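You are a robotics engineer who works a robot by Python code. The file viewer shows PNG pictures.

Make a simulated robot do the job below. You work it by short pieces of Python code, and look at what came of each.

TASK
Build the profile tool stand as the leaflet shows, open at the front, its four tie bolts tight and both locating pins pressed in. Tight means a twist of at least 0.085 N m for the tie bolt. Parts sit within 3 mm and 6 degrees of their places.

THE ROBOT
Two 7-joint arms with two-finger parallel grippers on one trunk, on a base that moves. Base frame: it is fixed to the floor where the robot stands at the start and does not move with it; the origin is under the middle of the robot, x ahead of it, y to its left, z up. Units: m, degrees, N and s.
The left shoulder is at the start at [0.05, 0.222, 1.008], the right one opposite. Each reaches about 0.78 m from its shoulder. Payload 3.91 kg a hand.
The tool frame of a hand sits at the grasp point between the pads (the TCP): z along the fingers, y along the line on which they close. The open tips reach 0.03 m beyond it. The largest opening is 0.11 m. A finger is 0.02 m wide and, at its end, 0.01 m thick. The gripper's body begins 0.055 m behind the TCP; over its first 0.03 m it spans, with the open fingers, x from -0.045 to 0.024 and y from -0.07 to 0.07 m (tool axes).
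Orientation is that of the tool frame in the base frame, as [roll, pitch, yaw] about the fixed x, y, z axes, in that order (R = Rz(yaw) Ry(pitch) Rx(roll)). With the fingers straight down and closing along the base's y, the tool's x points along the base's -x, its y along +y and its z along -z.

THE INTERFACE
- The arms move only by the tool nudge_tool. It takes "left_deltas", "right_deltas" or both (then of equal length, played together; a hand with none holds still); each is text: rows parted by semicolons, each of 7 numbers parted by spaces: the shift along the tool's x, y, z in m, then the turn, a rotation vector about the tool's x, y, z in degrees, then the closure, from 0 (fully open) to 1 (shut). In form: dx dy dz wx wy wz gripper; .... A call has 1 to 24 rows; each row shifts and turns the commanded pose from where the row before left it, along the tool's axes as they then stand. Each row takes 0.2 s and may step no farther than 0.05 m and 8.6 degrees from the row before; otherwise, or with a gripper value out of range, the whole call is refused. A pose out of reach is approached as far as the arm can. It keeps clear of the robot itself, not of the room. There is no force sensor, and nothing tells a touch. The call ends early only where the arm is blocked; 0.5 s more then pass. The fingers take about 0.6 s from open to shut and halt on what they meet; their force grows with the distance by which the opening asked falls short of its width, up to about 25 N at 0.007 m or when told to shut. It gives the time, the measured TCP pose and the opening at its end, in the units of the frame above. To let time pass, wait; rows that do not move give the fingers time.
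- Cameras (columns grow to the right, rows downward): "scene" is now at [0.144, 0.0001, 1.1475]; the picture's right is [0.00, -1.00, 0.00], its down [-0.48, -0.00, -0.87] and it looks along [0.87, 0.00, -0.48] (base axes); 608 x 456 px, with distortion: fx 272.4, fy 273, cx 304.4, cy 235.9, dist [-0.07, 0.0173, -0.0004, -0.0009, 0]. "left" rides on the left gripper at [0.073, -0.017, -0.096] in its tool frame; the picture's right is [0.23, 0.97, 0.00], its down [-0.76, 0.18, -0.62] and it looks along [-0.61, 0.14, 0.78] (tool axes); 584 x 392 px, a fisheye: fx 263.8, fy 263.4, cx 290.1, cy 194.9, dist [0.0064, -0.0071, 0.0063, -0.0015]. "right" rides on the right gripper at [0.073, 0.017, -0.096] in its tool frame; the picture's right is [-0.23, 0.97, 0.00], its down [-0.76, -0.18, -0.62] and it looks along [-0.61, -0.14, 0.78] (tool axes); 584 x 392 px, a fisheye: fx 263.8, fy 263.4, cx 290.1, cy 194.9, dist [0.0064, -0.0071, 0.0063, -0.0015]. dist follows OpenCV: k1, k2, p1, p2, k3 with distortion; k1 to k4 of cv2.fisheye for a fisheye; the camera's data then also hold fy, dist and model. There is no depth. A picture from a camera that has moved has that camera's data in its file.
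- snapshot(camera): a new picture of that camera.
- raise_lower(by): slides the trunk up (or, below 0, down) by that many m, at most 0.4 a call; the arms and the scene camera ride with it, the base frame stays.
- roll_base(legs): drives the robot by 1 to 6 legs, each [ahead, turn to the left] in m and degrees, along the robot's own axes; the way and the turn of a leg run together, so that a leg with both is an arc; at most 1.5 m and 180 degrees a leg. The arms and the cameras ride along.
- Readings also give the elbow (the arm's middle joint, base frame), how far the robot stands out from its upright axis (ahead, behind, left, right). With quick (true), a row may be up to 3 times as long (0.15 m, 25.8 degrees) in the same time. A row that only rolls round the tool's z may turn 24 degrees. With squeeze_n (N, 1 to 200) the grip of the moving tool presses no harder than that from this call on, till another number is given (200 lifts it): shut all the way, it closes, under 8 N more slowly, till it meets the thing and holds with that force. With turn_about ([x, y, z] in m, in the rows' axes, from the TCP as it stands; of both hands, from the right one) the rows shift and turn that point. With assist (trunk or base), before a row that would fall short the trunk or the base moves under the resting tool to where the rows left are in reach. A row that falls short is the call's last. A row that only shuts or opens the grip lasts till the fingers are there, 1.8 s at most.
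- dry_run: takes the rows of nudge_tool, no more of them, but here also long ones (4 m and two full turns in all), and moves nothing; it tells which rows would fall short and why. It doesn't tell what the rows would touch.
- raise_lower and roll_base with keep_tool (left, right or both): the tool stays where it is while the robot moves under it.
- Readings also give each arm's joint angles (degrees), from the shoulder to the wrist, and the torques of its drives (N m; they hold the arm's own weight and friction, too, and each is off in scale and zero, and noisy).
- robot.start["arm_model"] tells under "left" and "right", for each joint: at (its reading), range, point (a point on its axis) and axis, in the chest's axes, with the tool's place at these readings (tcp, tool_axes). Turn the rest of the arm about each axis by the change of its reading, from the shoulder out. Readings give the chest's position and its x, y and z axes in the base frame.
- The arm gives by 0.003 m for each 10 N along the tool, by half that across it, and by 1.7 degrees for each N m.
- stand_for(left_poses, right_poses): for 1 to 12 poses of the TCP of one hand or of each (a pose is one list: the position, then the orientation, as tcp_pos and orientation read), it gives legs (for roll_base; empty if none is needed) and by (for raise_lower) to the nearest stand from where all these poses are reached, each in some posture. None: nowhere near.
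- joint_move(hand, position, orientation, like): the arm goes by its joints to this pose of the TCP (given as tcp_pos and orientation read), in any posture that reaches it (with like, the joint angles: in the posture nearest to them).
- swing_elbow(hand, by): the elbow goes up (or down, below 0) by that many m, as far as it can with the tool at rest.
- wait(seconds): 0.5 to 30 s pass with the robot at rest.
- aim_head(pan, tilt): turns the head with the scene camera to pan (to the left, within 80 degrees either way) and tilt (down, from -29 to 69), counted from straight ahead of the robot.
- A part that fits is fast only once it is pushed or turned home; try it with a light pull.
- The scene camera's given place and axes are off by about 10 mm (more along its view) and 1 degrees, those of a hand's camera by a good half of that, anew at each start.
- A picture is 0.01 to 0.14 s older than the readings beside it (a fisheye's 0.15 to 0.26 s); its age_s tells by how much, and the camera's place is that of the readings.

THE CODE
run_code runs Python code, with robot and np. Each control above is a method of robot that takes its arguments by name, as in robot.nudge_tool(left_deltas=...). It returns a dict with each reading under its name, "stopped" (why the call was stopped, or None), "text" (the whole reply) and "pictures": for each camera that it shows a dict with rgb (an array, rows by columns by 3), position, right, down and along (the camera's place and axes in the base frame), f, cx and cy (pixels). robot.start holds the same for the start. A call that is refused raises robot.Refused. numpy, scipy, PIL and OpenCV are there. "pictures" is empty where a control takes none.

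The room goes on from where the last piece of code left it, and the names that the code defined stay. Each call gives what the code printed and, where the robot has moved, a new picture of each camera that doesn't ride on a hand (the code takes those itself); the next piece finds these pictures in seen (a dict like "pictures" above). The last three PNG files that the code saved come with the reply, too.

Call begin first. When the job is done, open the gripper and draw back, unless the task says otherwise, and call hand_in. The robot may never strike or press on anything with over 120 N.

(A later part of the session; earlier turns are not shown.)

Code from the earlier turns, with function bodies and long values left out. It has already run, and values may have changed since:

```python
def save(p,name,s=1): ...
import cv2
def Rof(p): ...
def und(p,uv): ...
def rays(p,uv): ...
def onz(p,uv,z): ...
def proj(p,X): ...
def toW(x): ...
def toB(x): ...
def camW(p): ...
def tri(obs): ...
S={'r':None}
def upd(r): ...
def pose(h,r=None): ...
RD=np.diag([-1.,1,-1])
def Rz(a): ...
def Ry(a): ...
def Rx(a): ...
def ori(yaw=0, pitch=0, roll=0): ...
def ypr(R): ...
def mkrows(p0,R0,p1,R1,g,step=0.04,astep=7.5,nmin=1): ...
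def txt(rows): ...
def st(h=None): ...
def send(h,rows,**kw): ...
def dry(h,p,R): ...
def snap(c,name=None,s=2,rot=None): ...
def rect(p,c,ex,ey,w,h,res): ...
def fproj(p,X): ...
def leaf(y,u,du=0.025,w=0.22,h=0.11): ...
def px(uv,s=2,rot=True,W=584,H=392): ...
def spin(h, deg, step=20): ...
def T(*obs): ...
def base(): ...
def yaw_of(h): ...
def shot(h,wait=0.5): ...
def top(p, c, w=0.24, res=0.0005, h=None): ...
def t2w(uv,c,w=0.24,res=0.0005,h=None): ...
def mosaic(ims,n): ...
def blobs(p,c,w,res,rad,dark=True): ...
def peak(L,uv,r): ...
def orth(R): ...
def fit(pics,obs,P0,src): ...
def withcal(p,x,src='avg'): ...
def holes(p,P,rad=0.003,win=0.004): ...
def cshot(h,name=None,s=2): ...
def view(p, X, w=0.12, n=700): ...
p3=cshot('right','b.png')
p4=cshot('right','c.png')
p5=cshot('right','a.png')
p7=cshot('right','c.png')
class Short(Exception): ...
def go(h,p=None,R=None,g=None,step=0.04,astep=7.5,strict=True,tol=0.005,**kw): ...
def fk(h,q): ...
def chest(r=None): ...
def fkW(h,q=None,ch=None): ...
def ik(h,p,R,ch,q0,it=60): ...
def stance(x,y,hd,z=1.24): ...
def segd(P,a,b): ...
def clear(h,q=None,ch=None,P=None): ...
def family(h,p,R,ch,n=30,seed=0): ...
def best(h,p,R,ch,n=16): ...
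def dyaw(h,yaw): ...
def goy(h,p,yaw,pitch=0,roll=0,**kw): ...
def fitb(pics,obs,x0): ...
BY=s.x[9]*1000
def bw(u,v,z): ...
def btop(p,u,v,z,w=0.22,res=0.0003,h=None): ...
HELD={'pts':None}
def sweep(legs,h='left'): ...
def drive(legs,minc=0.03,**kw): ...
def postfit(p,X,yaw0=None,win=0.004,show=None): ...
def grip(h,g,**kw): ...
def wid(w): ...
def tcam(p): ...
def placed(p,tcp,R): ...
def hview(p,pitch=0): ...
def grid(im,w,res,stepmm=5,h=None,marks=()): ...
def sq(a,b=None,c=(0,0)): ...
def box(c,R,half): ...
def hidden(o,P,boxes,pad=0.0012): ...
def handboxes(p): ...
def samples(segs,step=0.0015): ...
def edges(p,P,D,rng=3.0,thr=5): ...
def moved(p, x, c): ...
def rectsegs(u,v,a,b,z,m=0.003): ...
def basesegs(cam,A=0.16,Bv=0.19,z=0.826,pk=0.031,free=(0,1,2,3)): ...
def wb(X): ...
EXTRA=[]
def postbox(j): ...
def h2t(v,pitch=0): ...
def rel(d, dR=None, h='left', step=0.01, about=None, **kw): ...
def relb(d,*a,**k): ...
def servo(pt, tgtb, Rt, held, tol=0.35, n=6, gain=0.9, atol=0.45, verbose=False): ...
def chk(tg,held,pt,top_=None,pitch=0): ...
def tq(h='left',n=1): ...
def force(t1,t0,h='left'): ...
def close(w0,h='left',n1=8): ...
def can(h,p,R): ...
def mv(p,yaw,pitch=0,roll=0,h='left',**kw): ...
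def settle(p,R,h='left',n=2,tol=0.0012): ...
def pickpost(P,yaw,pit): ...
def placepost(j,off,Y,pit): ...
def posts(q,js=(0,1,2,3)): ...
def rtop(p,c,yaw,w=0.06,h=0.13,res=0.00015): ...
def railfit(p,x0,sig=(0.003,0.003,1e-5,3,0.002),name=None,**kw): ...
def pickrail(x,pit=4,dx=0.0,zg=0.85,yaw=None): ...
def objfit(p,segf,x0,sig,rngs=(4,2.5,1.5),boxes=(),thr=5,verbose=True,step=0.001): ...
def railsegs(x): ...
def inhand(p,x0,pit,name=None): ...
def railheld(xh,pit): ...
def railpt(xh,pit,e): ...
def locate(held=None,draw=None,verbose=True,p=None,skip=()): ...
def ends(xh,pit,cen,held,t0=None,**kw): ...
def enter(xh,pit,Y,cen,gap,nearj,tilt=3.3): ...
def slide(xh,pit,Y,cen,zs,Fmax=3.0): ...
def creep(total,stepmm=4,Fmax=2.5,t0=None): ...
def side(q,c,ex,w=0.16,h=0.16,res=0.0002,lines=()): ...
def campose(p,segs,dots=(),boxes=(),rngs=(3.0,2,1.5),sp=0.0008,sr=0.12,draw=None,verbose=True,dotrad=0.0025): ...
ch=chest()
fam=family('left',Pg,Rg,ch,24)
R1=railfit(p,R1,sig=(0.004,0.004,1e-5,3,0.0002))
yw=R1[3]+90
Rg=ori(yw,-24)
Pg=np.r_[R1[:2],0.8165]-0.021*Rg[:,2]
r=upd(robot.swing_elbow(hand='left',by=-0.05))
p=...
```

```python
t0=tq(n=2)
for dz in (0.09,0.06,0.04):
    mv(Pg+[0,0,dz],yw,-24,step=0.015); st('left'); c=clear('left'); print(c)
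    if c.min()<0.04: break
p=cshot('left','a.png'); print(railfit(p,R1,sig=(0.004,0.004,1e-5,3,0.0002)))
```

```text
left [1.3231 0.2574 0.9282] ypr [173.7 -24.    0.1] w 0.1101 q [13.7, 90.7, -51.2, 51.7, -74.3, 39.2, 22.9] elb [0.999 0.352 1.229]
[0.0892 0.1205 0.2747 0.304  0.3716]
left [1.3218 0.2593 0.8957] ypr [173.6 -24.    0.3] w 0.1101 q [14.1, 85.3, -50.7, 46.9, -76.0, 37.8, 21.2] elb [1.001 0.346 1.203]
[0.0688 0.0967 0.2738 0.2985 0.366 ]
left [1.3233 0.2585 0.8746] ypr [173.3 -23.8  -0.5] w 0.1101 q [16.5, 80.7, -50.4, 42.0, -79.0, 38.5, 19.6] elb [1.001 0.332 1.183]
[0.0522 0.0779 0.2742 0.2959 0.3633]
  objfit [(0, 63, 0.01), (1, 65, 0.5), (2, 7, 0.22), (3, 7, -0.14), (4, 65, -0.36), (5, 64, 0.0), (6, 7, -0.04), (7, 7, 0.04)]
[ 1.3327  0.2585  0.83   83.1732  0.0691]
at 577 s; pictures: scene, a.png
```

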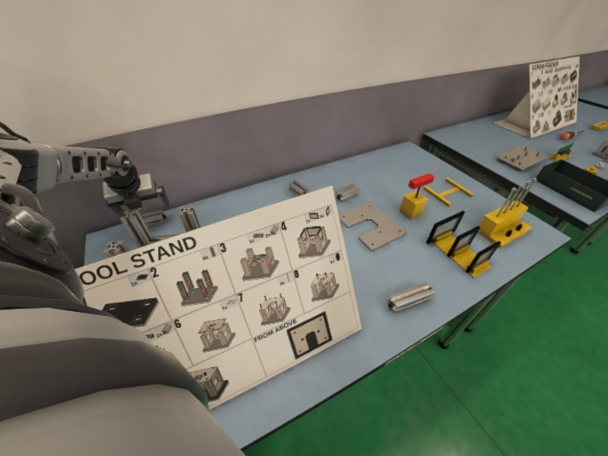

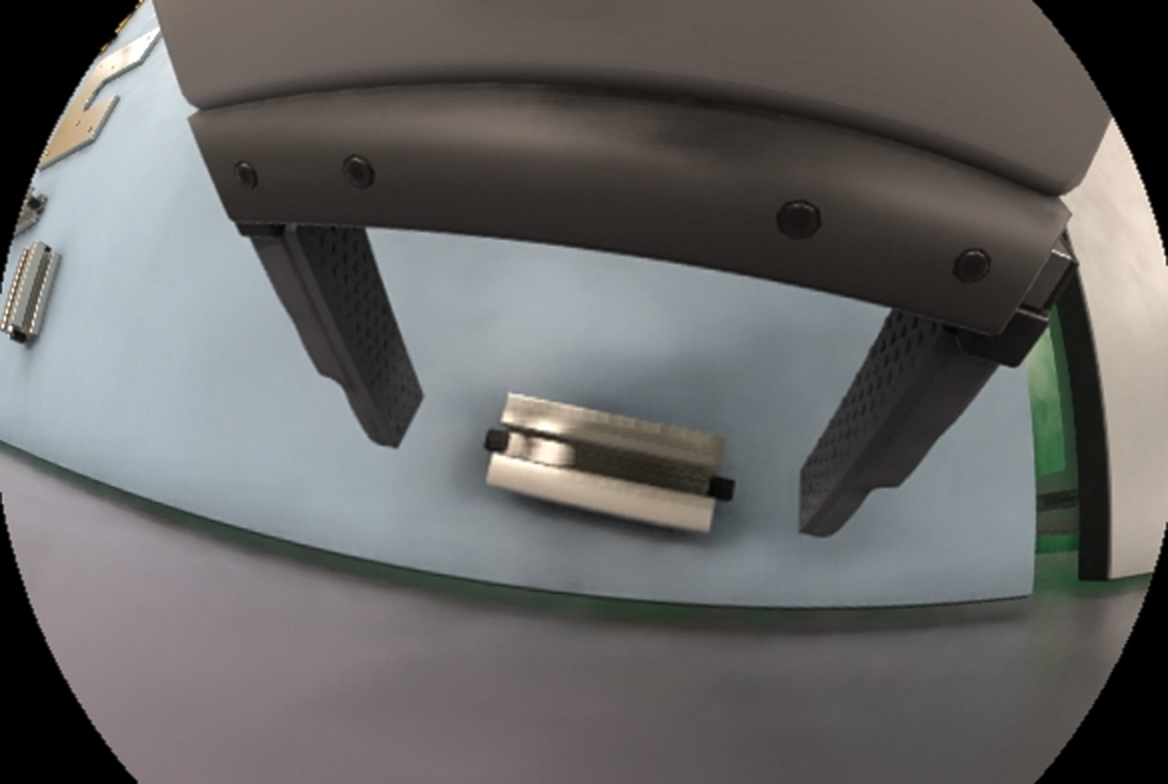

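```python
r=upd(robot.swing_elbow(hand='left',by=0.025)); st('left'); print(clear('left'))
Pg=np.array([1.332,0.258,0.8165])-0.021*Rg[:,2]; print(can('left',Pg,Rg))
for dz in (0.02,0.008,0.0):
    mv(Pg+[0,0,dz],yw,-24,step=0.008); st('left'); c=clear('left'); print(c)
    if c.min()<0.022: break
p=cshot('left','a.png')
```

```text
left [1.3236 0.2587 0.8747] ypr [173.5 -24.1  -0.2] w 0.1101 q [60.3, 81.7, -112.0, 41.8, -56.9, 31.6, 14.8] elb [1.009 0.317 1.203]
[0.0696 0.1001 0.2749 0.2969 0.3641]
(True, 'every row is in reach')
left [1.3238 0.2582 0.856 ] ypr [173.4 -23.9  -0.3] w 0.1101 q [54.4, 78.1, -110.6, 37.0, -49.1, 30.2, 10.0] elb [1.006 0.305 1.188]
[0.058  0.0877 0.2719 0.2938 0.3611]
left [1.3226 0.2595 0.8439] ypr [173.1 -23.8   0.2] w 0.1101 q [49.7, 75.9, -108.3, 33.3, -43.1, 30.1, 4.9] elb [1.007 0.302 1.177]
[0.0488 0.0781 0.2706 0.291  0.3595]
left [1.3224 0.2592 0.8345] ypr [173.7 -24.2   0.5] w 0.1101 q [46.9, 74.1, -107.2, 31.0, -40.2, 29.2, 3.7] elb [1.005 0.294 1.165]
[0.0417 0.0706 0.2675 0.2893 0.3568]
at 582 s; pictures: scene, a.png
```

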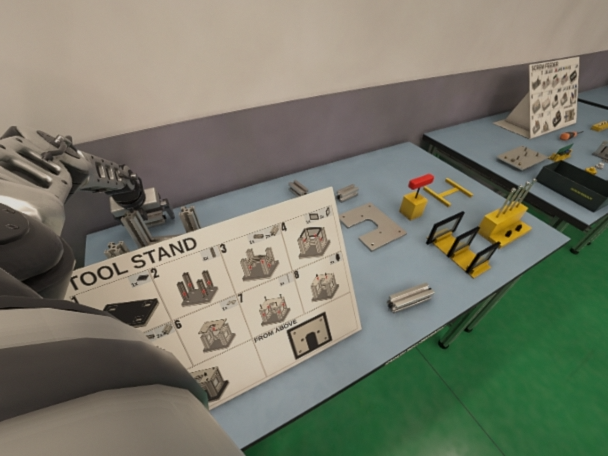

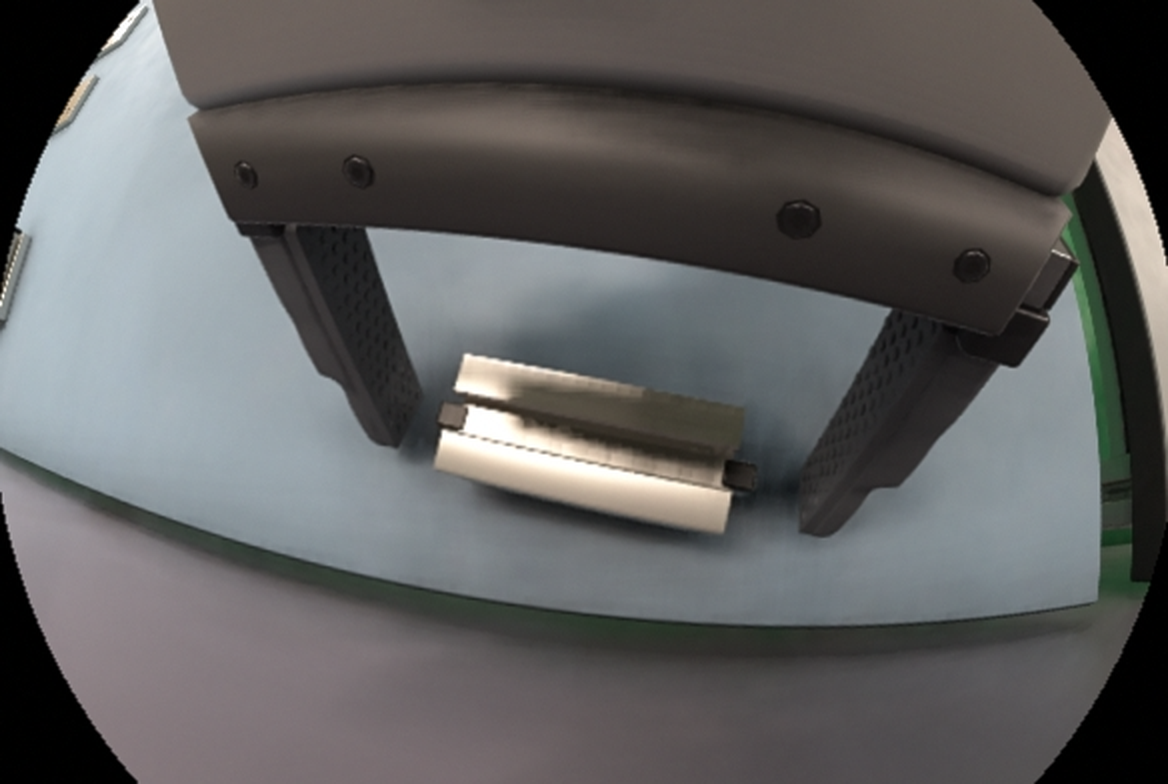

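```python
print(close(0.09)); zg=cshot('left')['tcp'][2]
mv(Pg+[0,0,0.06],yw,-24,step=0.015); p=cshot('left','a.png'); print(p['w'],clear('left'))
assert 0.078<p['w']<0.085
mv(Pg+[0,0,0.12],yw,-24,step=0.02); HELD['pts']=[np.array([0,0,0.04])]
mv([1.30,0.08,0.96],yw,-24); st('left'); print(clear('left'))
mv([1.14,0.0,0.93],yw,-24); st('left'); print(clear('left'))
mv([1.14,0.0,zg+0.03],yw,-24,step=0.02); st('left'); print(clear('left'))
```

```text
(0.0822, 0.0817)
0.0817 [0.0778 0.1083 0.2768 0.3009 0.3684]
left [1.2974 0.0791 0.9614] ypr [173.2 -24.3   0. ] w 0.0817 q [75.9, 75.8, -94.5, 55.5, -100.9, 55.4, 48.0] elb [1.013 0.277 1.215]
[0.0794 0.1148 0.2538 0.2843 0.3467]
left [1.1412 0.0007 0.9282] ypr [173.8 -23.7   0.2] w 0.0817 q [73.8, 74.8, -96.7, 89.2, -120.1, 64.2, 87.9] elb [1.018 0.272 1.212]
[0.0785 0.0893 0.0965 0.1282 0.191 ]
left [1.1396 0.0001 0.8671] ypr [173.6 -23.8  -0. ] w 0.0817 q [71.6, 69.2, -104.3, 82.6, -121.5, 55.8, 92.5] elb [1.015 0.242 1.194]
[0.063  0.0709 0.0903 0.1155 0.178 ]
at 591 s; pictures: scene, a.png
```

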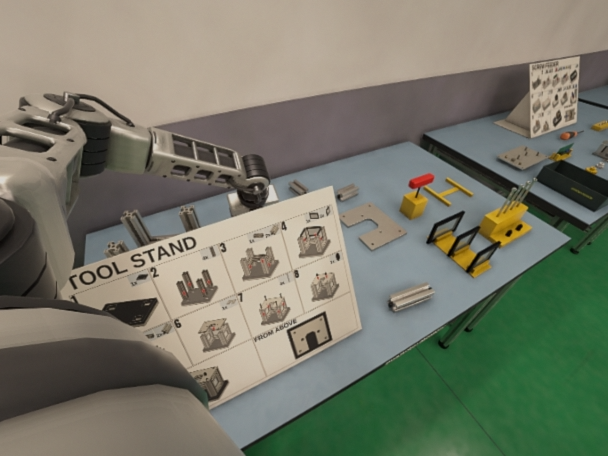

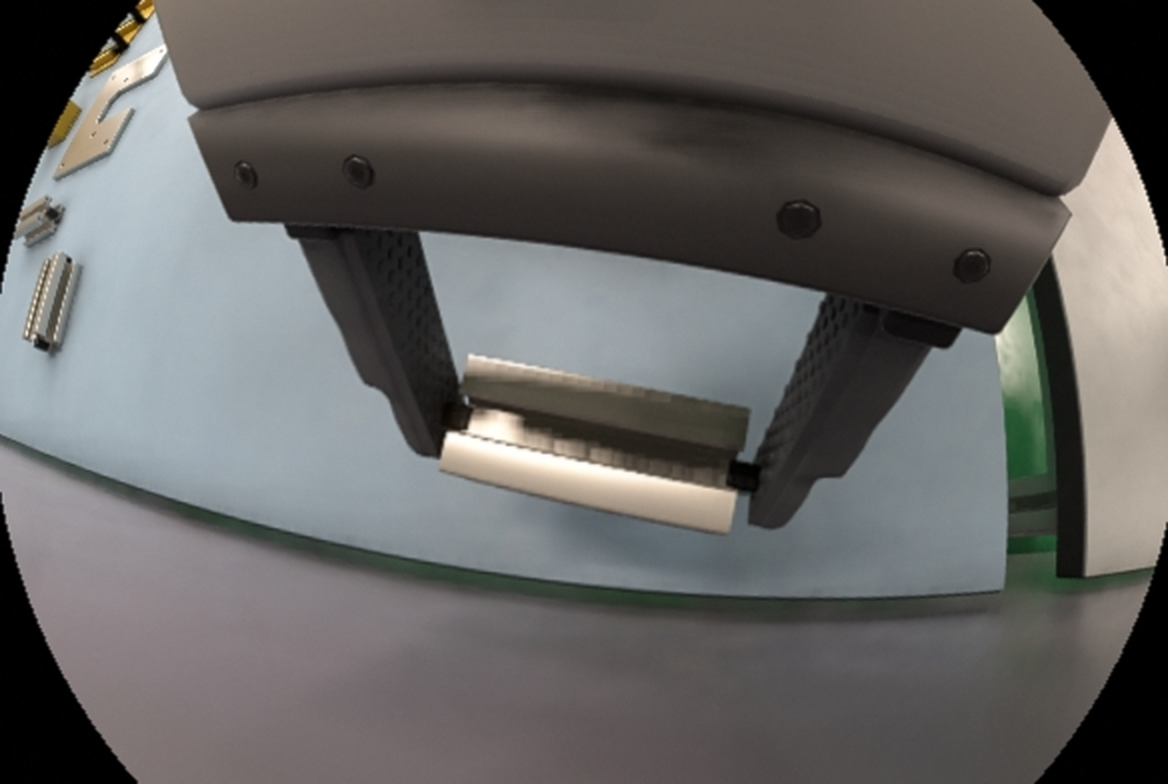

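```python
mv([1.14,0.0,zg+0.008],yw,-24,step=0.01); upd(robot.wait(seconds=0.5)); print(pose('left')[0],zg)
creep((pose('left')[0][2]-zg)*1000+2,3,Fmax=2.5)
print(grip('left',0)); HELD['pts']=None
rel([0,0,0.07],step=0.02)
mv([1.148,0.0,0.93],130,0); mv([1.148,0.0,0.92],83.5,4); st('left'); print(clear('left'))
p=cshot('left'); x=railfit(p,[1.1485,-0.001,0.83,83.5,0.0693],sig=(0.004,0.004,1e-5,3,0.0002)); print(x)
xh=pickrail(x,pit=5,dx=0.0,zg=0.8505)
```

```text
[ 1.1399 -0.0003  0.8426] 0.835
cmd 3 moved 3.9 F [-0.4 -0.  -0.3]
cmd 6 moved 5.6 F [-0.6  0.4  1.7]
cmd 9 moved 6.9 F [ 0.8 -0.1  1.6]
cmd 9.600000000000051 moved 6.9 F [0.9 0.2 4.2]
0.1096
left [ 1.1479 -0.0017  0.9196] ypr [83.1  4.5 -0.1] w 0.1096 q [77.5, 65.1, -97.8, 62.5, -88.2, 74.4, -31.1] elb [1.015 0.22  1.205]
[0.0714 0.1052 0.1742 0.1329 0.2095]
  objfit [(0, 65, -0.43), (1, 65, 0.46), (2, 7, -0.06), (3, 7, 0.0), (4, 65, -0.11), (5, 65, 0.6), (6, 7, -0.09), (7, 7, 0.02)]
[ 1.1497 -0.0019  0.83   83.3051  0.0692]
clear [0.0449 0.0731 0.1645 0.1234 0.1995]
(0.0297, 0.0289)
0.8505616453741082 [82.7  5.   0. ]
  objfit [(0, 62, -1.05), (1, 61, 0.33), (2, 7, -0.36), (3, 5, 0.04), (4, 54, 0.09), (5, 60, -0.2), (6, 7, -0.05), (7, 5, -0.0)]
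[-0.001  -0.0002 -0.0199  0.365   0.0696] 0.0289
at 618 s; pictures: scene, a.png, b.png
```

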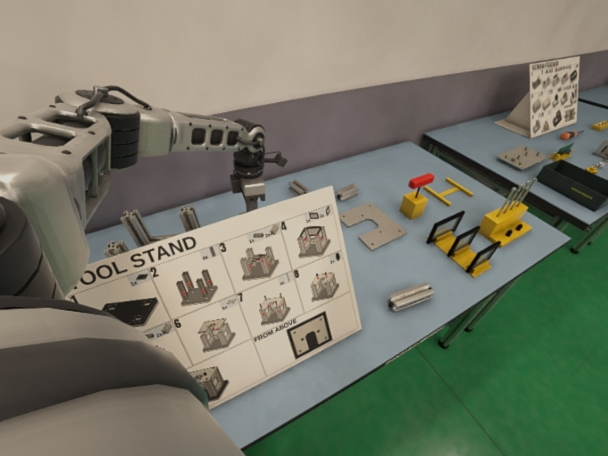

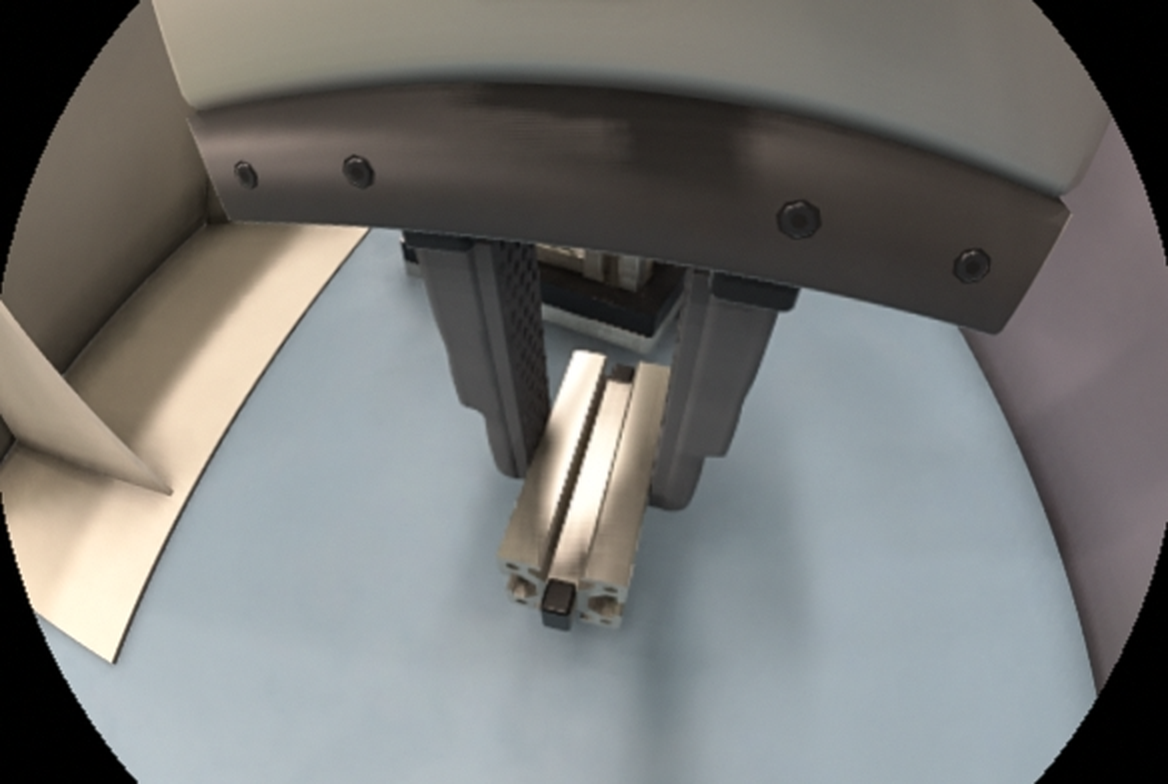

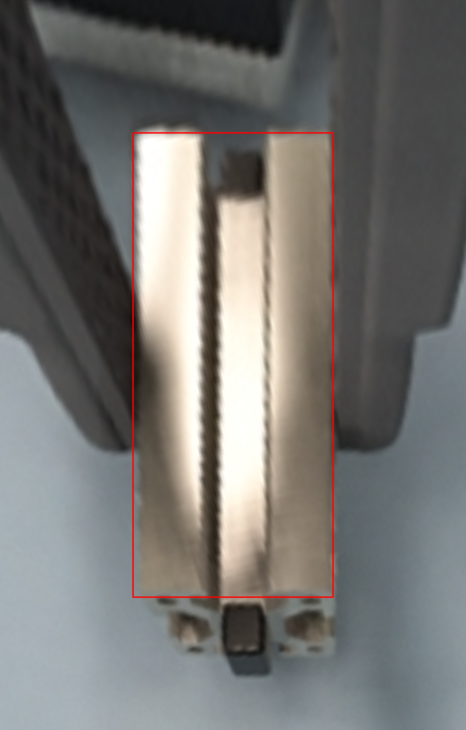

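```python
xh=np.array([-0.0011,-0.0002,-0.0205,0.25,0.0693])
PT={0:[0.0002,0.0007],1:[0.0002,0.0],2:[0.0001,0.0003],3:[-0.0002,-0.0001]}
pit=5; Y=BY+180; held=railheld(xh,pit); HELD['pts']=[np.array([0,0,0.05])]
mv([1.15,0.02,1.03],110,pit); print(clear('left'))
cen=np.array([0.00015,0.0655,0.942])
mv(bw(*cen)+[0,0,0.085],Y,pit+3.3); st('left'); print(clear('left'))
q=locate(held,'b.png')
ok,t0=enter(xh,pit,Y,cen,0.070,0); print(ok)
if ok: q,E=slide(xh,pit,Y,cen,[-25,-45,-65,-85,-100])
```

```text
[0.0949 0.1346 0.1936 0.146  0.2441]
left [1.1502 0.2872 1.0262] ypr [160.    8.5  -0.5] w 0.0289 q [87.8, 112.9, -92.3, 85.5, -86.3, 93.8, 20.4] elb [0.94  0.449 1.238]
[0.1095 0.137  0.203  0.176  0.2709]
campose n 130 dots 0 med px 0.09 dx [ 0.11 -0.06  0.36] dr [-0.03 -0.   -0.02]
  tops [[0.2, -0.1], [-0.1, -0.1], [0.3, 0.1]]
  err [-1.02  0.15 27.96] ang [-0.44  0.02 -0.45]
  err [ 0.09 -0.34  3.01] ang [-0.08 -0.28  0.15]
  err [ 0.14 -0.27  7.13] ang [-0.07 -0.28  0.14]
  err [ 0.14 -0.22  0.71] ang [-0.01 -0.36  0.11]
near [33.7 -0.1 -2.4] far [-35.5   0.1   2. ] ypr [159.2   8.6   0. ] F [0.4 0.1 0.2]
near [36.3 -0.2 -2.6] far [-32.8   0.    1.7] ypr [159.2   8.6   0.1] F [-0.1  0.1 -0.5]
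near [36.3 -0.1 -5.9] far [-32.8   0.1  -1.5] ypr [159.2   8.6   0.1] F [-0.2  0.3 -0.3]
near [34.8  0.4 -4.7] far [-34.5   0.6  -4.7] ypr [159.2   5.    0.1] F [0.1 0.1 0.3]
near [34.9 -0.4 -9.4] far [-34.4  -0.4  -9.9] ypr [159.3   4.6   0.1] F [ 0.   0.2 -0.7]
True
near [34.9 -0.6 -9.3] far [-34.4  -0.5  -9.8] ypr [159.3   4.6   0.1] F [0. 0. 0.]
near [ 35.1  -0.4 -25. ] far [-34.2  -0.3 -25.5] ypr [159.3   4.6   0.1] F [0.2 0.1 0.8]
near [ 34.   -0.5 -44.3] far [-35.3  -0.4 -44.8] ypr [159.3   4.6  -0. ] F [-0.1 -0.6  0.3]
near [ 34.4   0.4 -66.2] far [-34.9   0.5 -66.7] ypr [159.2   4.5   0.1] F [-0.1 -0.6 -1.1]
near [ 34.9   0.1 -84.5] far [-34.4   0.2 -85. ] ypr [159.2   4.6   0.2] F [-0.   0.2 -0.2]
near [ 34.7   0.2 -98.9] far [-34.6   0.4 -99.4] ypr [159.2   4.5   0.1] F [ 0.3 -0.2  0.8]
[0.0968 0.1043 0.1866 0.1557 0.2553]
at 656 s; pictures: scene, b.png, a.png
```

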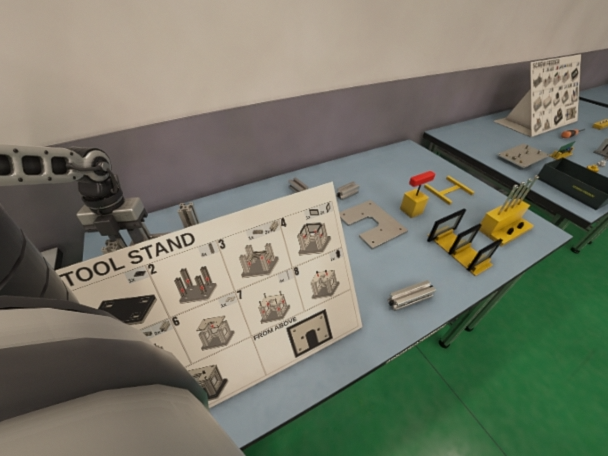

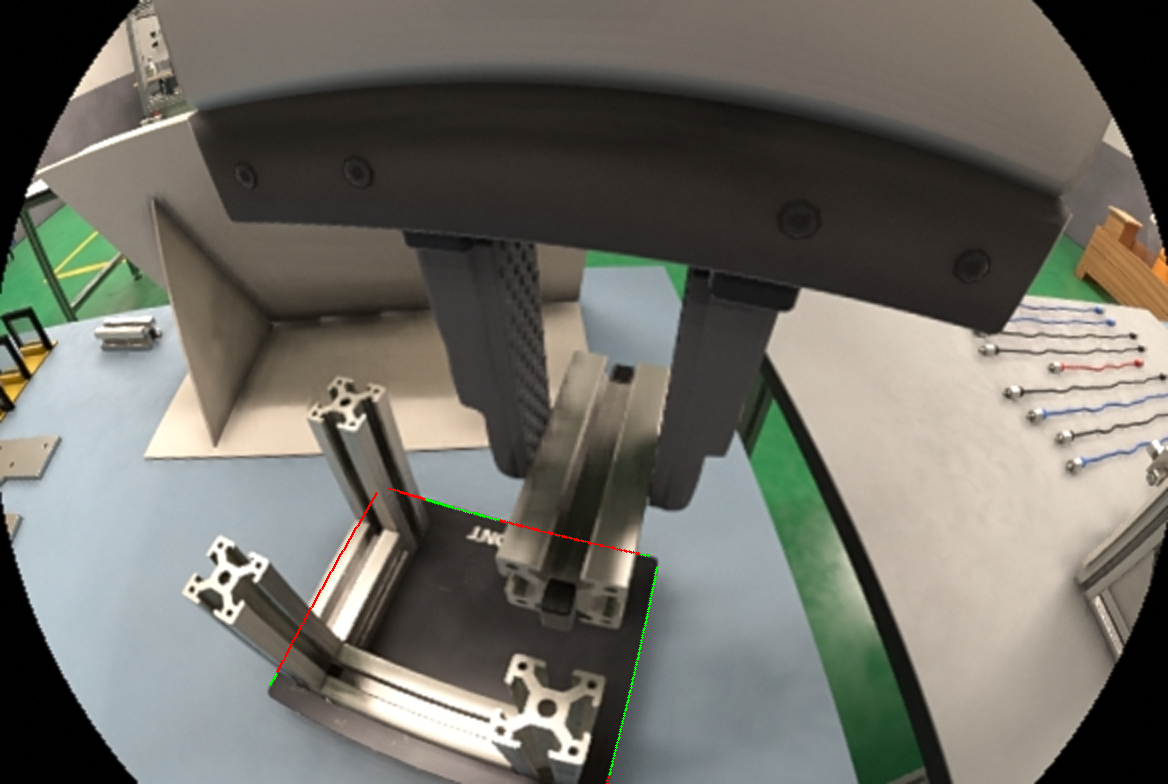

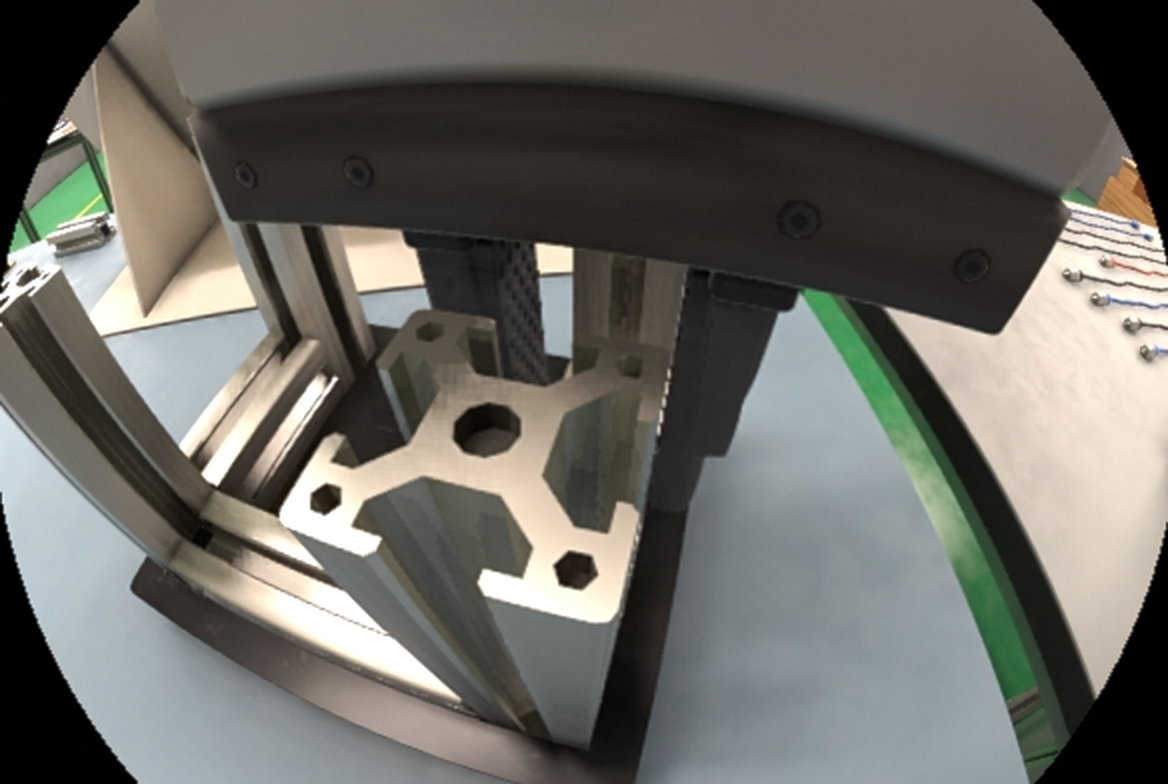

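```python
creep(11,3.7)
q,E,F=ends(xh,pit,cen,held,skip=(0,))
if E.mean(0)[2]<-107:
    print(grip('left',wid(0.04))); HELD['pts']=None
    rel([0,0,0.13],step=0.015); EXTRA.append(box(bw(0,0.065,0.841),Rz(BY),[0.035,0.015,0.015]))
    mv(bw(0.0,0.0,1.04),Y,0,g=0); q=locate(draw='a.png'); posts(q)
    mv(bw(0.0,0.0,1.0),BY+90,10); q=locate(); a=side(q,bw(0,0.05,0.88),Rz(BY)[:,0],0.16,0.16,lines=(0.826,0.856,0.942)); save(a,'b.png')
```

```text
cmd 3.7 moved 4.4 F [ 1.1 -0.7  0.2]
cmd 7.4 moved 8.2 F [ 1.7 -1.6  1.4]
cmd 11.0 moved 10.6 F [ 2.6 -1.   3.3]
near [  34.9    0.3 -109.2] far [ -34.4    0.4 -110. ] ypr [159.2   4.3   0.1] F [0. 0. 0.]
0.0403
campose n 250 dots 0 med px 0.13 dx [-0.21  0.15  0.6 ] dr [0.03 0.06 0.06]
  tops [[-0.0, -0.4], [-0.7, -0.3], [0.0, -0.0]]
  post 0 [  0.     0.85  -0.03  15.94 478.9 ]
  post 1 [  0.62   0.34  -0.27  16.02 477.28]
  post 2 [ -0.46   0.36   0.38  16.11 280.71]
  post 3 [ -0.31  -0.33   0.55  16.24 321.29]
campose n 134 dots 0 med px 0.15 dx [-0.87  0.33  1.25] dr [ 0.08  0.09 -0.04]
  tops [[-0.1, 0.1], [0.3, -0.3], [0.1, 0.3]]
at 671 s; pictures: scene, a.png, b.png
```

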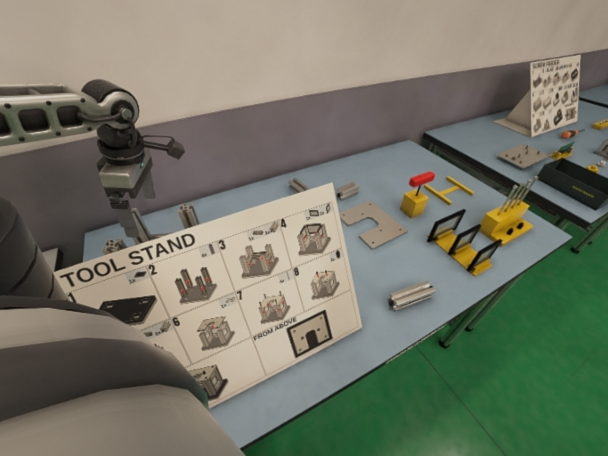

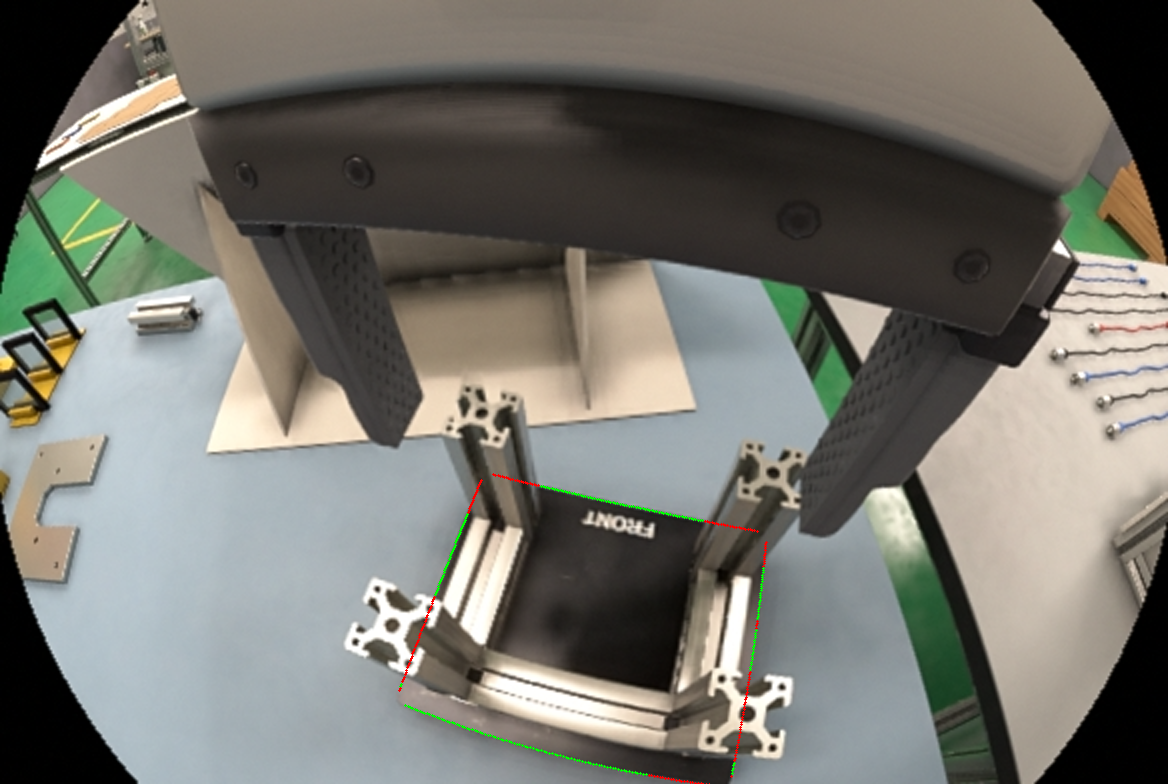

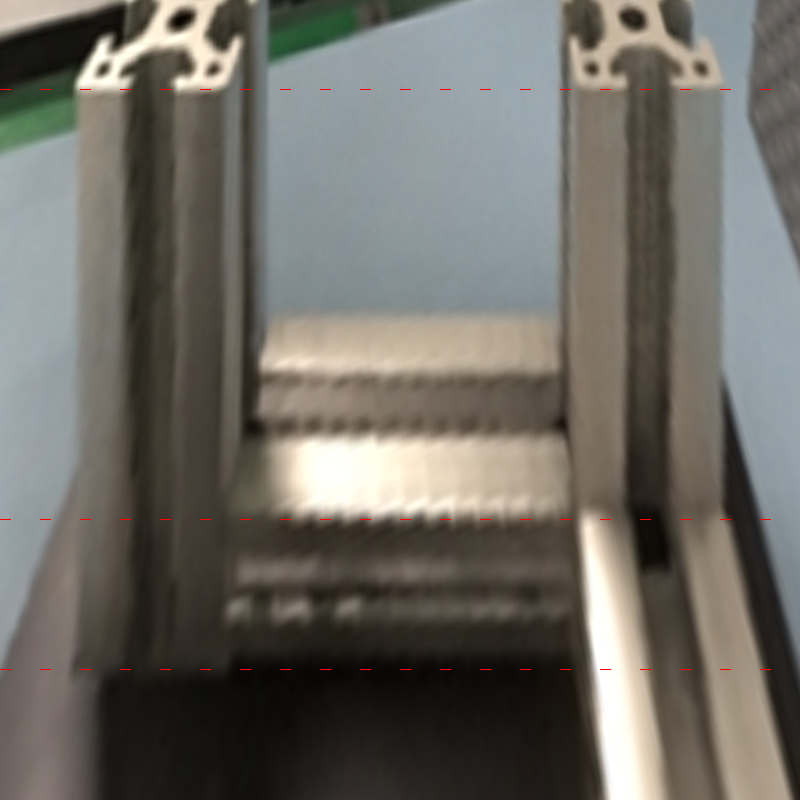

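```python
print('pane1 top L',T((p3,(620,400)),(p4,(441,484)),(p5,(328,587))),'top R',T((p3,(578,287)),(p4,(613,450)),(p5,(464,540))))
print('pane1 bot L',T((p3,(614,489)),(p4,(470,550))))
print('pane2 top L',T((p3,(474,437)),(p4,(428,380))),'top R',T((p3,(461,307)),(p4,(583,357))))
print('pane3 top L',T((p4,(405,313)),(p7,(455,743))),'top R',T((p4,(584,284)),(p7,(714,640))))
mv([1.12,0.2,1.08],70,0)
drive([[0,-90-base()[2]],[0.25,0]]); st('left')
mv([0.95,-0.40,1.05],20,0); st('left')
mv([0.83,-0.43,1.0],-90+0,0) if can('left',[0.83,-0.43,1.0],ori(-90,0))[0] else print('no -90'); st('left')
p=cshot('left','a.png')
```

```text
pane1 top L (array([ 0.7694, -0.4106,  0.8765]), [1.0, 0.6, 0.5]) top R (array([ 0.7694, -0.4889,  0.874 ]), [2.3, 1.5, 0.8])
pane1 bot L (array([ 0.7691, -0.4092,  0.8024]), [0.3, 0.3])
pane2 top L (array([ 0.8305, -0.4079,  0.8768]), [2.2, 2.2]) top R (array([ 0.8287, -0.4895,  0.8738]), [1.7, 1.7])
pane3 top L (array([ 0.8905, -0.3953,  0.8768]), [1.6, 1.6]) top R (array([ 0.89  , -0.5052,  0.8735]), [0.5, 0.5])
base [  0.4941  -0.0328 -90.4   ] sweep clearance 0.105
left [ 1.0658 -0.2837  1.0807] ypr [47.5  0.1  0.1] w 0.1099 q [84.4, 109.9, -80.9, 100.5, -87.5, 93.5, -51.3] elb [ 0.999 -0.002  1.255]
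left [ 0.9512 -0.3981  1.05  ] ypr [20.   0.1  0.2] w 0.1099 q [80.3, 87.7, -80.2, 103.4, -90.4, 90.4, -54.1] elb [ 1.008 -0.115  1.239]
left [ 0.8307 -0.4276  1.    ] ypr [-89.6   0.1   0.2] w 0.1099 q [70.7, 72.2, -77.3, 110.3, -97.6, 86.8, -141.7] elb [ 0.99  -0.189  1.209]
at 681 s; pictures: scene, a.png
```

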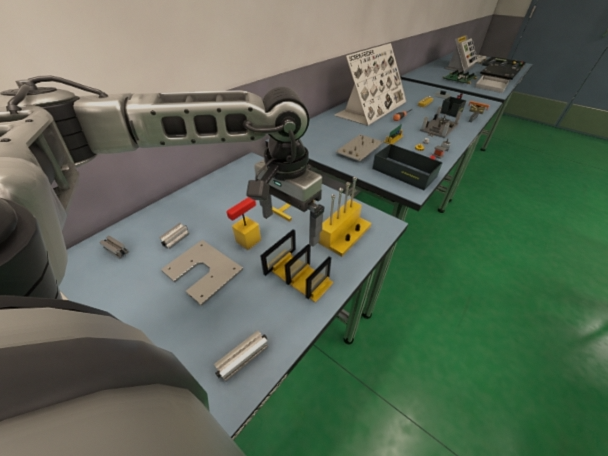

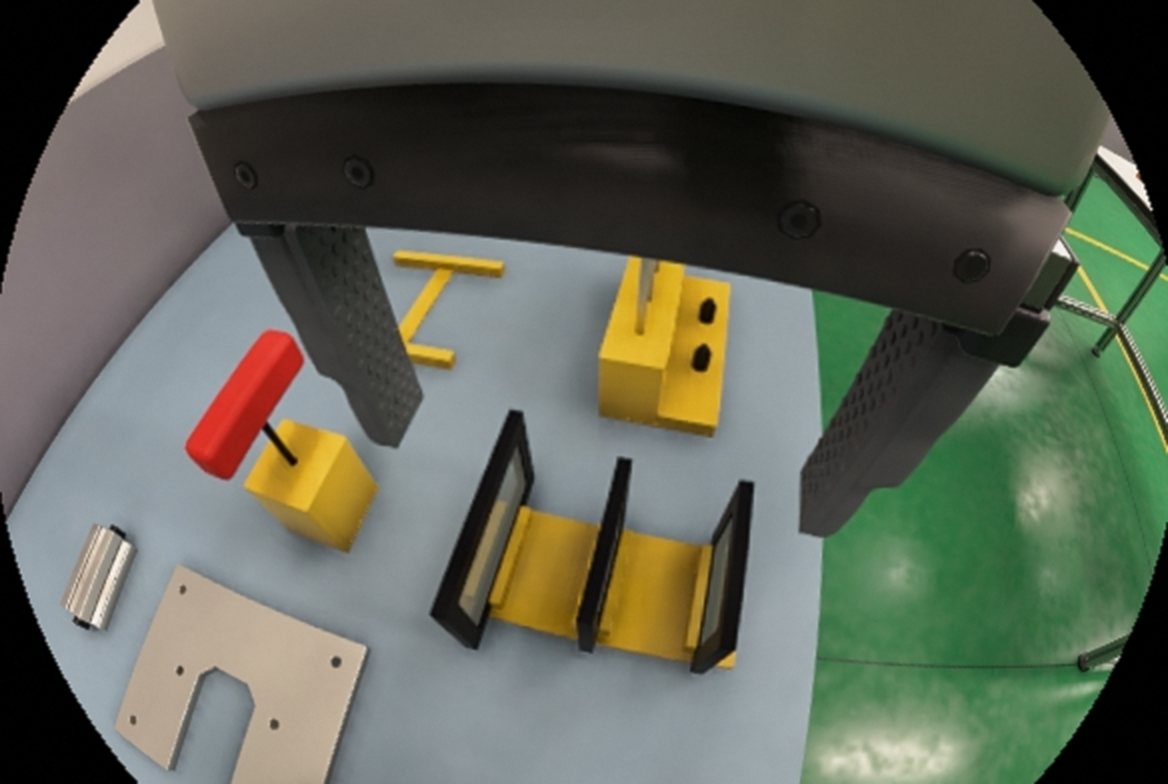

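```python
def boxR(x): return Rz(x[3])@Ry(x[4])@Rx(x[5])
def boxsegs(cam,x0,m=0.0015):
    # x: top centre X,Y,z, yaw,pitch,roll, length, thickness, height; outline edges as seen from cam
    def geo(x): 
        R=boxR(x); hf=np.array(x[6:9])/2; return np.array(x[:3])-R[:,2]*hf[2],R,hf
    c,R,hf=geo(x0); o=(cam-c)@R; L=[]
    for ax in range(3):
        a,b=[i for i in range(3) if i!=ax]
        for sa in(1,-1):
            for sb in(1,-1):
                if (sa*o[a]>hf[a])!=(sb*o[b]>hf[b]): L.append((ax,a,b,sa,sb))
    def f(x):
        c,R,hf=geo(x); out=[]
        for ax,a,b,sa,sb in L:
            v=np.zeros(3); v[a]=sa*hf[a]; v[b]=sb*hf[b]; d=np.zeros(3); d[ax]=max(hf[ax]-m,hf[ax]*0.55)
            out.append((c+R@(v-d),c+R@(v+d)))
        return out
    return f
def boxfit(p,x0,sig,draw=None,crop=None,**kw):
    x0=np.array(x0,float); f=boxsegs(p['position'],x0); x=objfit(p,f,x0,sig,**kw)
    if draw: overlay(p,f(x),draw)
    return x
def overlay(p,segs,name,s=3):
    P,_,_=samples(segs,0.002); uv=fproj(p,P); im=cv2.resize(p['rgb'],None,fx=s,fy=s,interpolation=cv2.INTER_CUBIC)
    for u in uv: cv2.circle(im,tuple(np.round((u+.5)*s-.5).astype(int)),1,(255,0,0),-1)
    lo=np.maximum((uv.min(0)-30)*s,0).astype(int); hi=((uv.max(0)+30)*s).astype(int)
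    save(im[lo[1]:hi[1],lo[0]:hi[0]][::-1,::-1].copy(),name)
rack=[box([0.83,-0.45,0.808],np.eye(3),[0.08,0.031,0.010])]
PN=[]
for X,L in((0.77,0.082),(0.83,0.082),(0.89,0.112)):
    x=boxfit(p,[X,-0.45,0.875,-90,0,0,L,0.0065,0.072],[.003,.003,.001,2,.3,2,.001,.0004,.001],boxes=rack,rngs=(5,3,1.5),draw='a.png'); print(x); PN.append(x)
x=PN[2]
mv([x[0],x[1],0.93],-90,0,g=wid(0.035)); settle(np.array([x[0],x[1],0.93]),ori(-90)); st('left')
p=cshot('left'); x=boxfit(p,x,[.002,.002,.001,2,.3,2,.001,.0004,.001],boxes=rack,draw='b.png'); print(x)
```

```text
objfit [(0, 10, 0.19), (1, 78, -0.02), (2, 3, 0.04), (3, 3, -0.11), (4, 68, 0.06), (5, 68, -0.05)]
[  0.7703  -0.4498   0.8749 -89.1324  -0.0671   0.3072   0.0818   0.0068   0.0718]
  objfit [(0, 78, -0.01), (1, 10, -0.64), (2, 3, 0.01), (3, 3, -0.05), (4, 68, -0.02), (5, 68, 0.12)]
[  0.8307  -0.4493   0.8749 -89.5828  -0.0423   0.1384   0.0819   0.0067   0.0719]
  objfit [(0, 109, 0.02), (1, 40, -0.01), (2, 3, 0.04), (3, 3, -0.15), (4, 68, -0.06), (5, 68, 0.08)]
[  0.891   -0.4484   0.8751 -89.5691  -0.1645  -0.1745   0.1123   0.0067   0.0717]
left [ 0.8896 -0.4501  0.9299] ypr [-90.2   0.2  -0.3] w 0.0347 q [63.5, 71.5, -79.8, 95.4, -99.6, 75.6, -155.7] elb [ 0.988 -0.188  1.192]
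  objfit [(0, 108, 0.0), (1, 39, -0.1), (2, 3, 0.01), (3, 3, -0.06), (4, 68, 0.02), (5, 68, 0.05)]
[  0.89    -0.4487   0.8748 -89.4201  -0.1974   0.0541   0.1119   0.0069   0.0717]
at 684 s; pictures: scene, a.png, b.png
```

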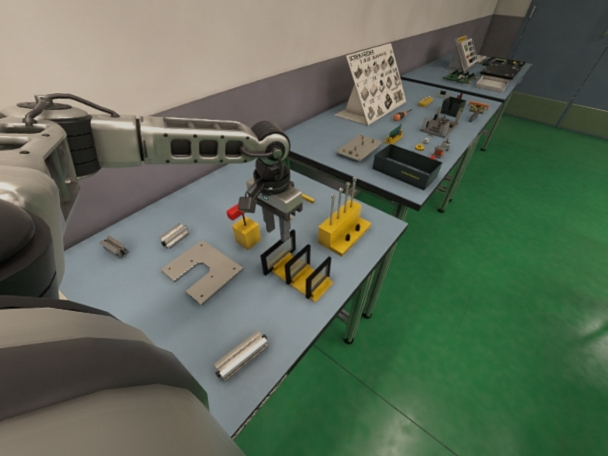

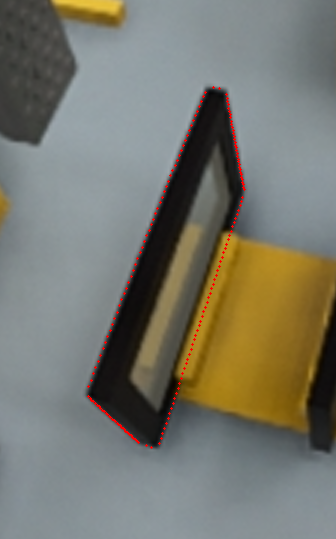

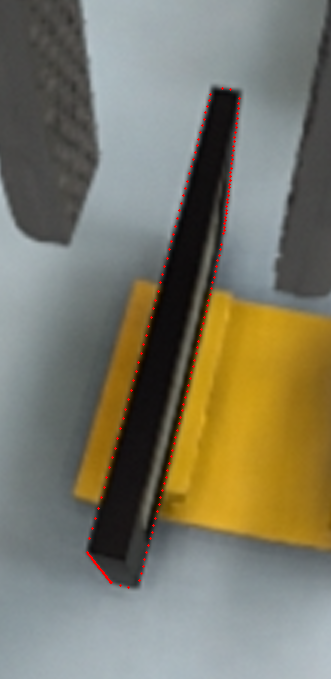

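```python
def pickpane(x,zg=0.883):
    yaw=x[3]; R=ori(yaw); g=np.r_[x[:2],zg]
    go('left',g+[0,0,0.045],R,g=wid(0.03)); settle(g+[0,0,0.045],R)
    p=cshot('left'); x=boxfit(p,x,[.002,.002,.0005,2,.3,2,.0003,.0003,.0003],boxes=rack,verbose=False); g=np.r_[x[:2],zg]; R=ori(x[3])
    go('left',g,R,step=0.015); settle(g,R)
    p=cshot('left'); x2=boxfit(p,x,[.002,.002,.0005,2,.3,2,.0003,.0003,.0003],boxes=rack,verbose=False)
    e=Rz(x[3]).T@(x2[:3]-p['tcp']); print('before closing',e*1000)
    if abs(e[1]+0.0003)>0.0009: rel(Rz(x[3])@[0,e[1]+0.0003,0]); p=cshot('left')
    print(close(0.016,n1=6)); pe=cshot('left'); z=np.mean([pe['tcp'][2],p['tcp'][2],fkW('left')[0][2]-0.0005])
    t0=tq(n=2); rel([0,0,0.012],step=0.004); print('F',force(tq(n=2),t0)); rel([0,0,0.075],step=0.02)
    pf=cshot('left')
    xh=boxfit(hview(pf),[e[0],-0.0003,0.875-z,0,0,0,x[6],0.0068,0.072],[.002,.001,.0007,1,1,1,.0002,.0003,.0002],draw='a.png'); print(xh,pf['w'])
    return xh
x[6]=0.112; xh=pickpane(x)
```

```text
before closing [-1.0446 -0.5554 -8.9753]
(0.0066, 0.0066)
F [ 0.1521 -0.2005 -0.2007]
  objfit [(0, 90, -0.01), (1, 72, 0.03), (3, 3, -0.01), (5, 68, 0.01)]
[-0.0015 -0.0002 -0.0085  0.2472 -0.5381  0.1217  0.112   0.0068  0.072 ] 0.0068
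at 698 s; pictures: scene, a.png
```

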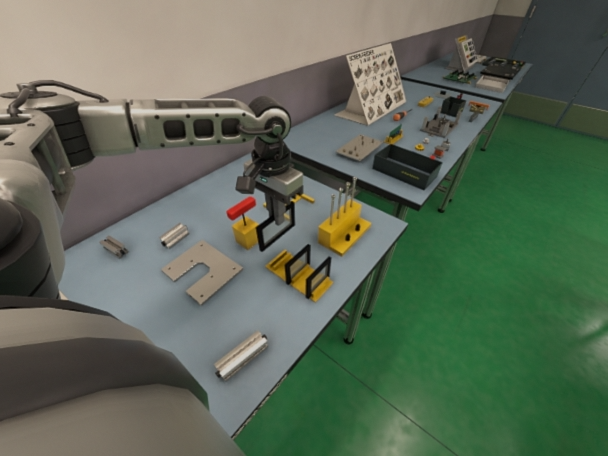

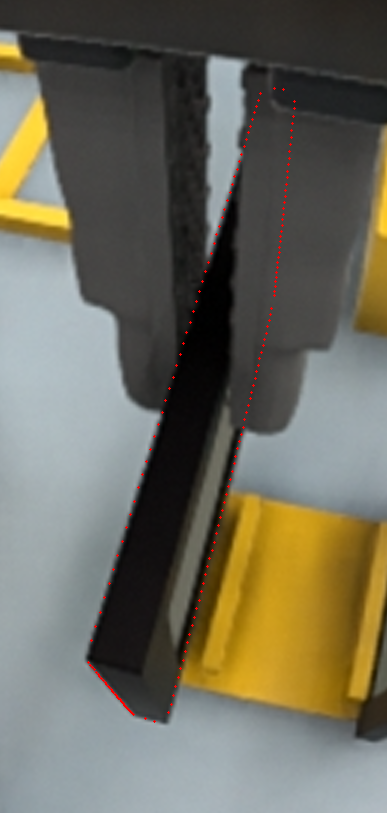

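```python
def to_stand(yaw=60,z=1.08,hd=-70):
    b=base(); mv([1.08,b[1]-0.2,z],yaw,0)
    drive([[0,-90-b[2]-np.clip((b[0]-0.494)*-200,-1.5,1.5)*-1*0],[-(0.19-b[1]),0]]); drive([[0,hd-base()[2]]]); st('left')
def to_right(y,yaw=60,z=1.08):
    mv([1.12,0.18,z],yaw,0); b=base()
    hd=-90+np.clip(np.degrees((0.494-b[0])/(b[1]-y)),-2,2)
    drive([[0,hd-b[2]],[b[1]-y,0]]); st('left')
def panept(xh,e): return h2t(np.array(xh[:3])+boxR(xh)@[e*xh[6]/2,0,-xh[8]])
def paneheld(xh): return box(h2t(np.array(xh[:3])+boxR(xh)@[0,0,-xh[8]/2]),RD.T@boxR(xh),np.array(xh[6:9])/2)
HELD['pts']=[panept(xh,e) for e in(-1,1)]
mv([0.93,-0.40,1.05],-50,0); mv([1.0,-0.33,1.08],20,0)
to_stand()
Y=BY+90; cen=np.array([0.0503,0.0004,0.942]); held=paneheld(xh)
mv(bw(*cen)+[0,0,0.11],Y,0); st('left'); print(clear('left'))
q=locate(held,'a.png')
def pends(xh,cen,t0=None,**kw):
    q=locate(paneheld(xh),verbose=False,**kw); E=[(wb(q['tcp']+q['R']@panept(xh,e))-cen)*1000 for e in(-1,1)]
    F=force(tq(n=2),t0) if t0 is not None else np.zeros(3)
    print('near',np.round(E[0],1),'far',np.round(E[1],1),'ypr',np.round(ypr(q['R']),1),'F',np.round(F,1)); return q,np.array(E),F
pends(xh,cen);
```

```text
base [  0.4909   0.1926 -90.    ] sweep clearance 0.112
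base [  0.4879   0.192  -70.    ] sweep clearance 0.111
left [1.1127 0.2054 1.0806] ypr [80.  -0.1 -0.1] w 0.0068 q [76.7, 119.2, -78.4, 102.8, -83.8, 88.4, -45.8] elb [0.928 0.429 1.275]
left [1.175  0.2117 1.0556] ypr [69.5  0.3  0. ] w 0.0068 q [74.8, 111.2, -81.6, 85.4, -84.3, 84.9, -66.0] elb [0.956 0.399 1.269]
[0.1232 0.1523 0.2228 0.1812 0.2291]
campose n 251 dots 0 med px 0.08 dx [-0.16  0.19  0.55] dr [ 0.05  0.04 -0.03]
  tops [[0.2, 0.2], [0.7, 0.1], [0.3, 0.3]]
near [  1.7 -55.6  31.1] far [ 1.3 56.4 32.9] ypr [69.6  0.4 -0. ] F [0. 0. 0.]
at 709 s; pictures: scene, a.png
```

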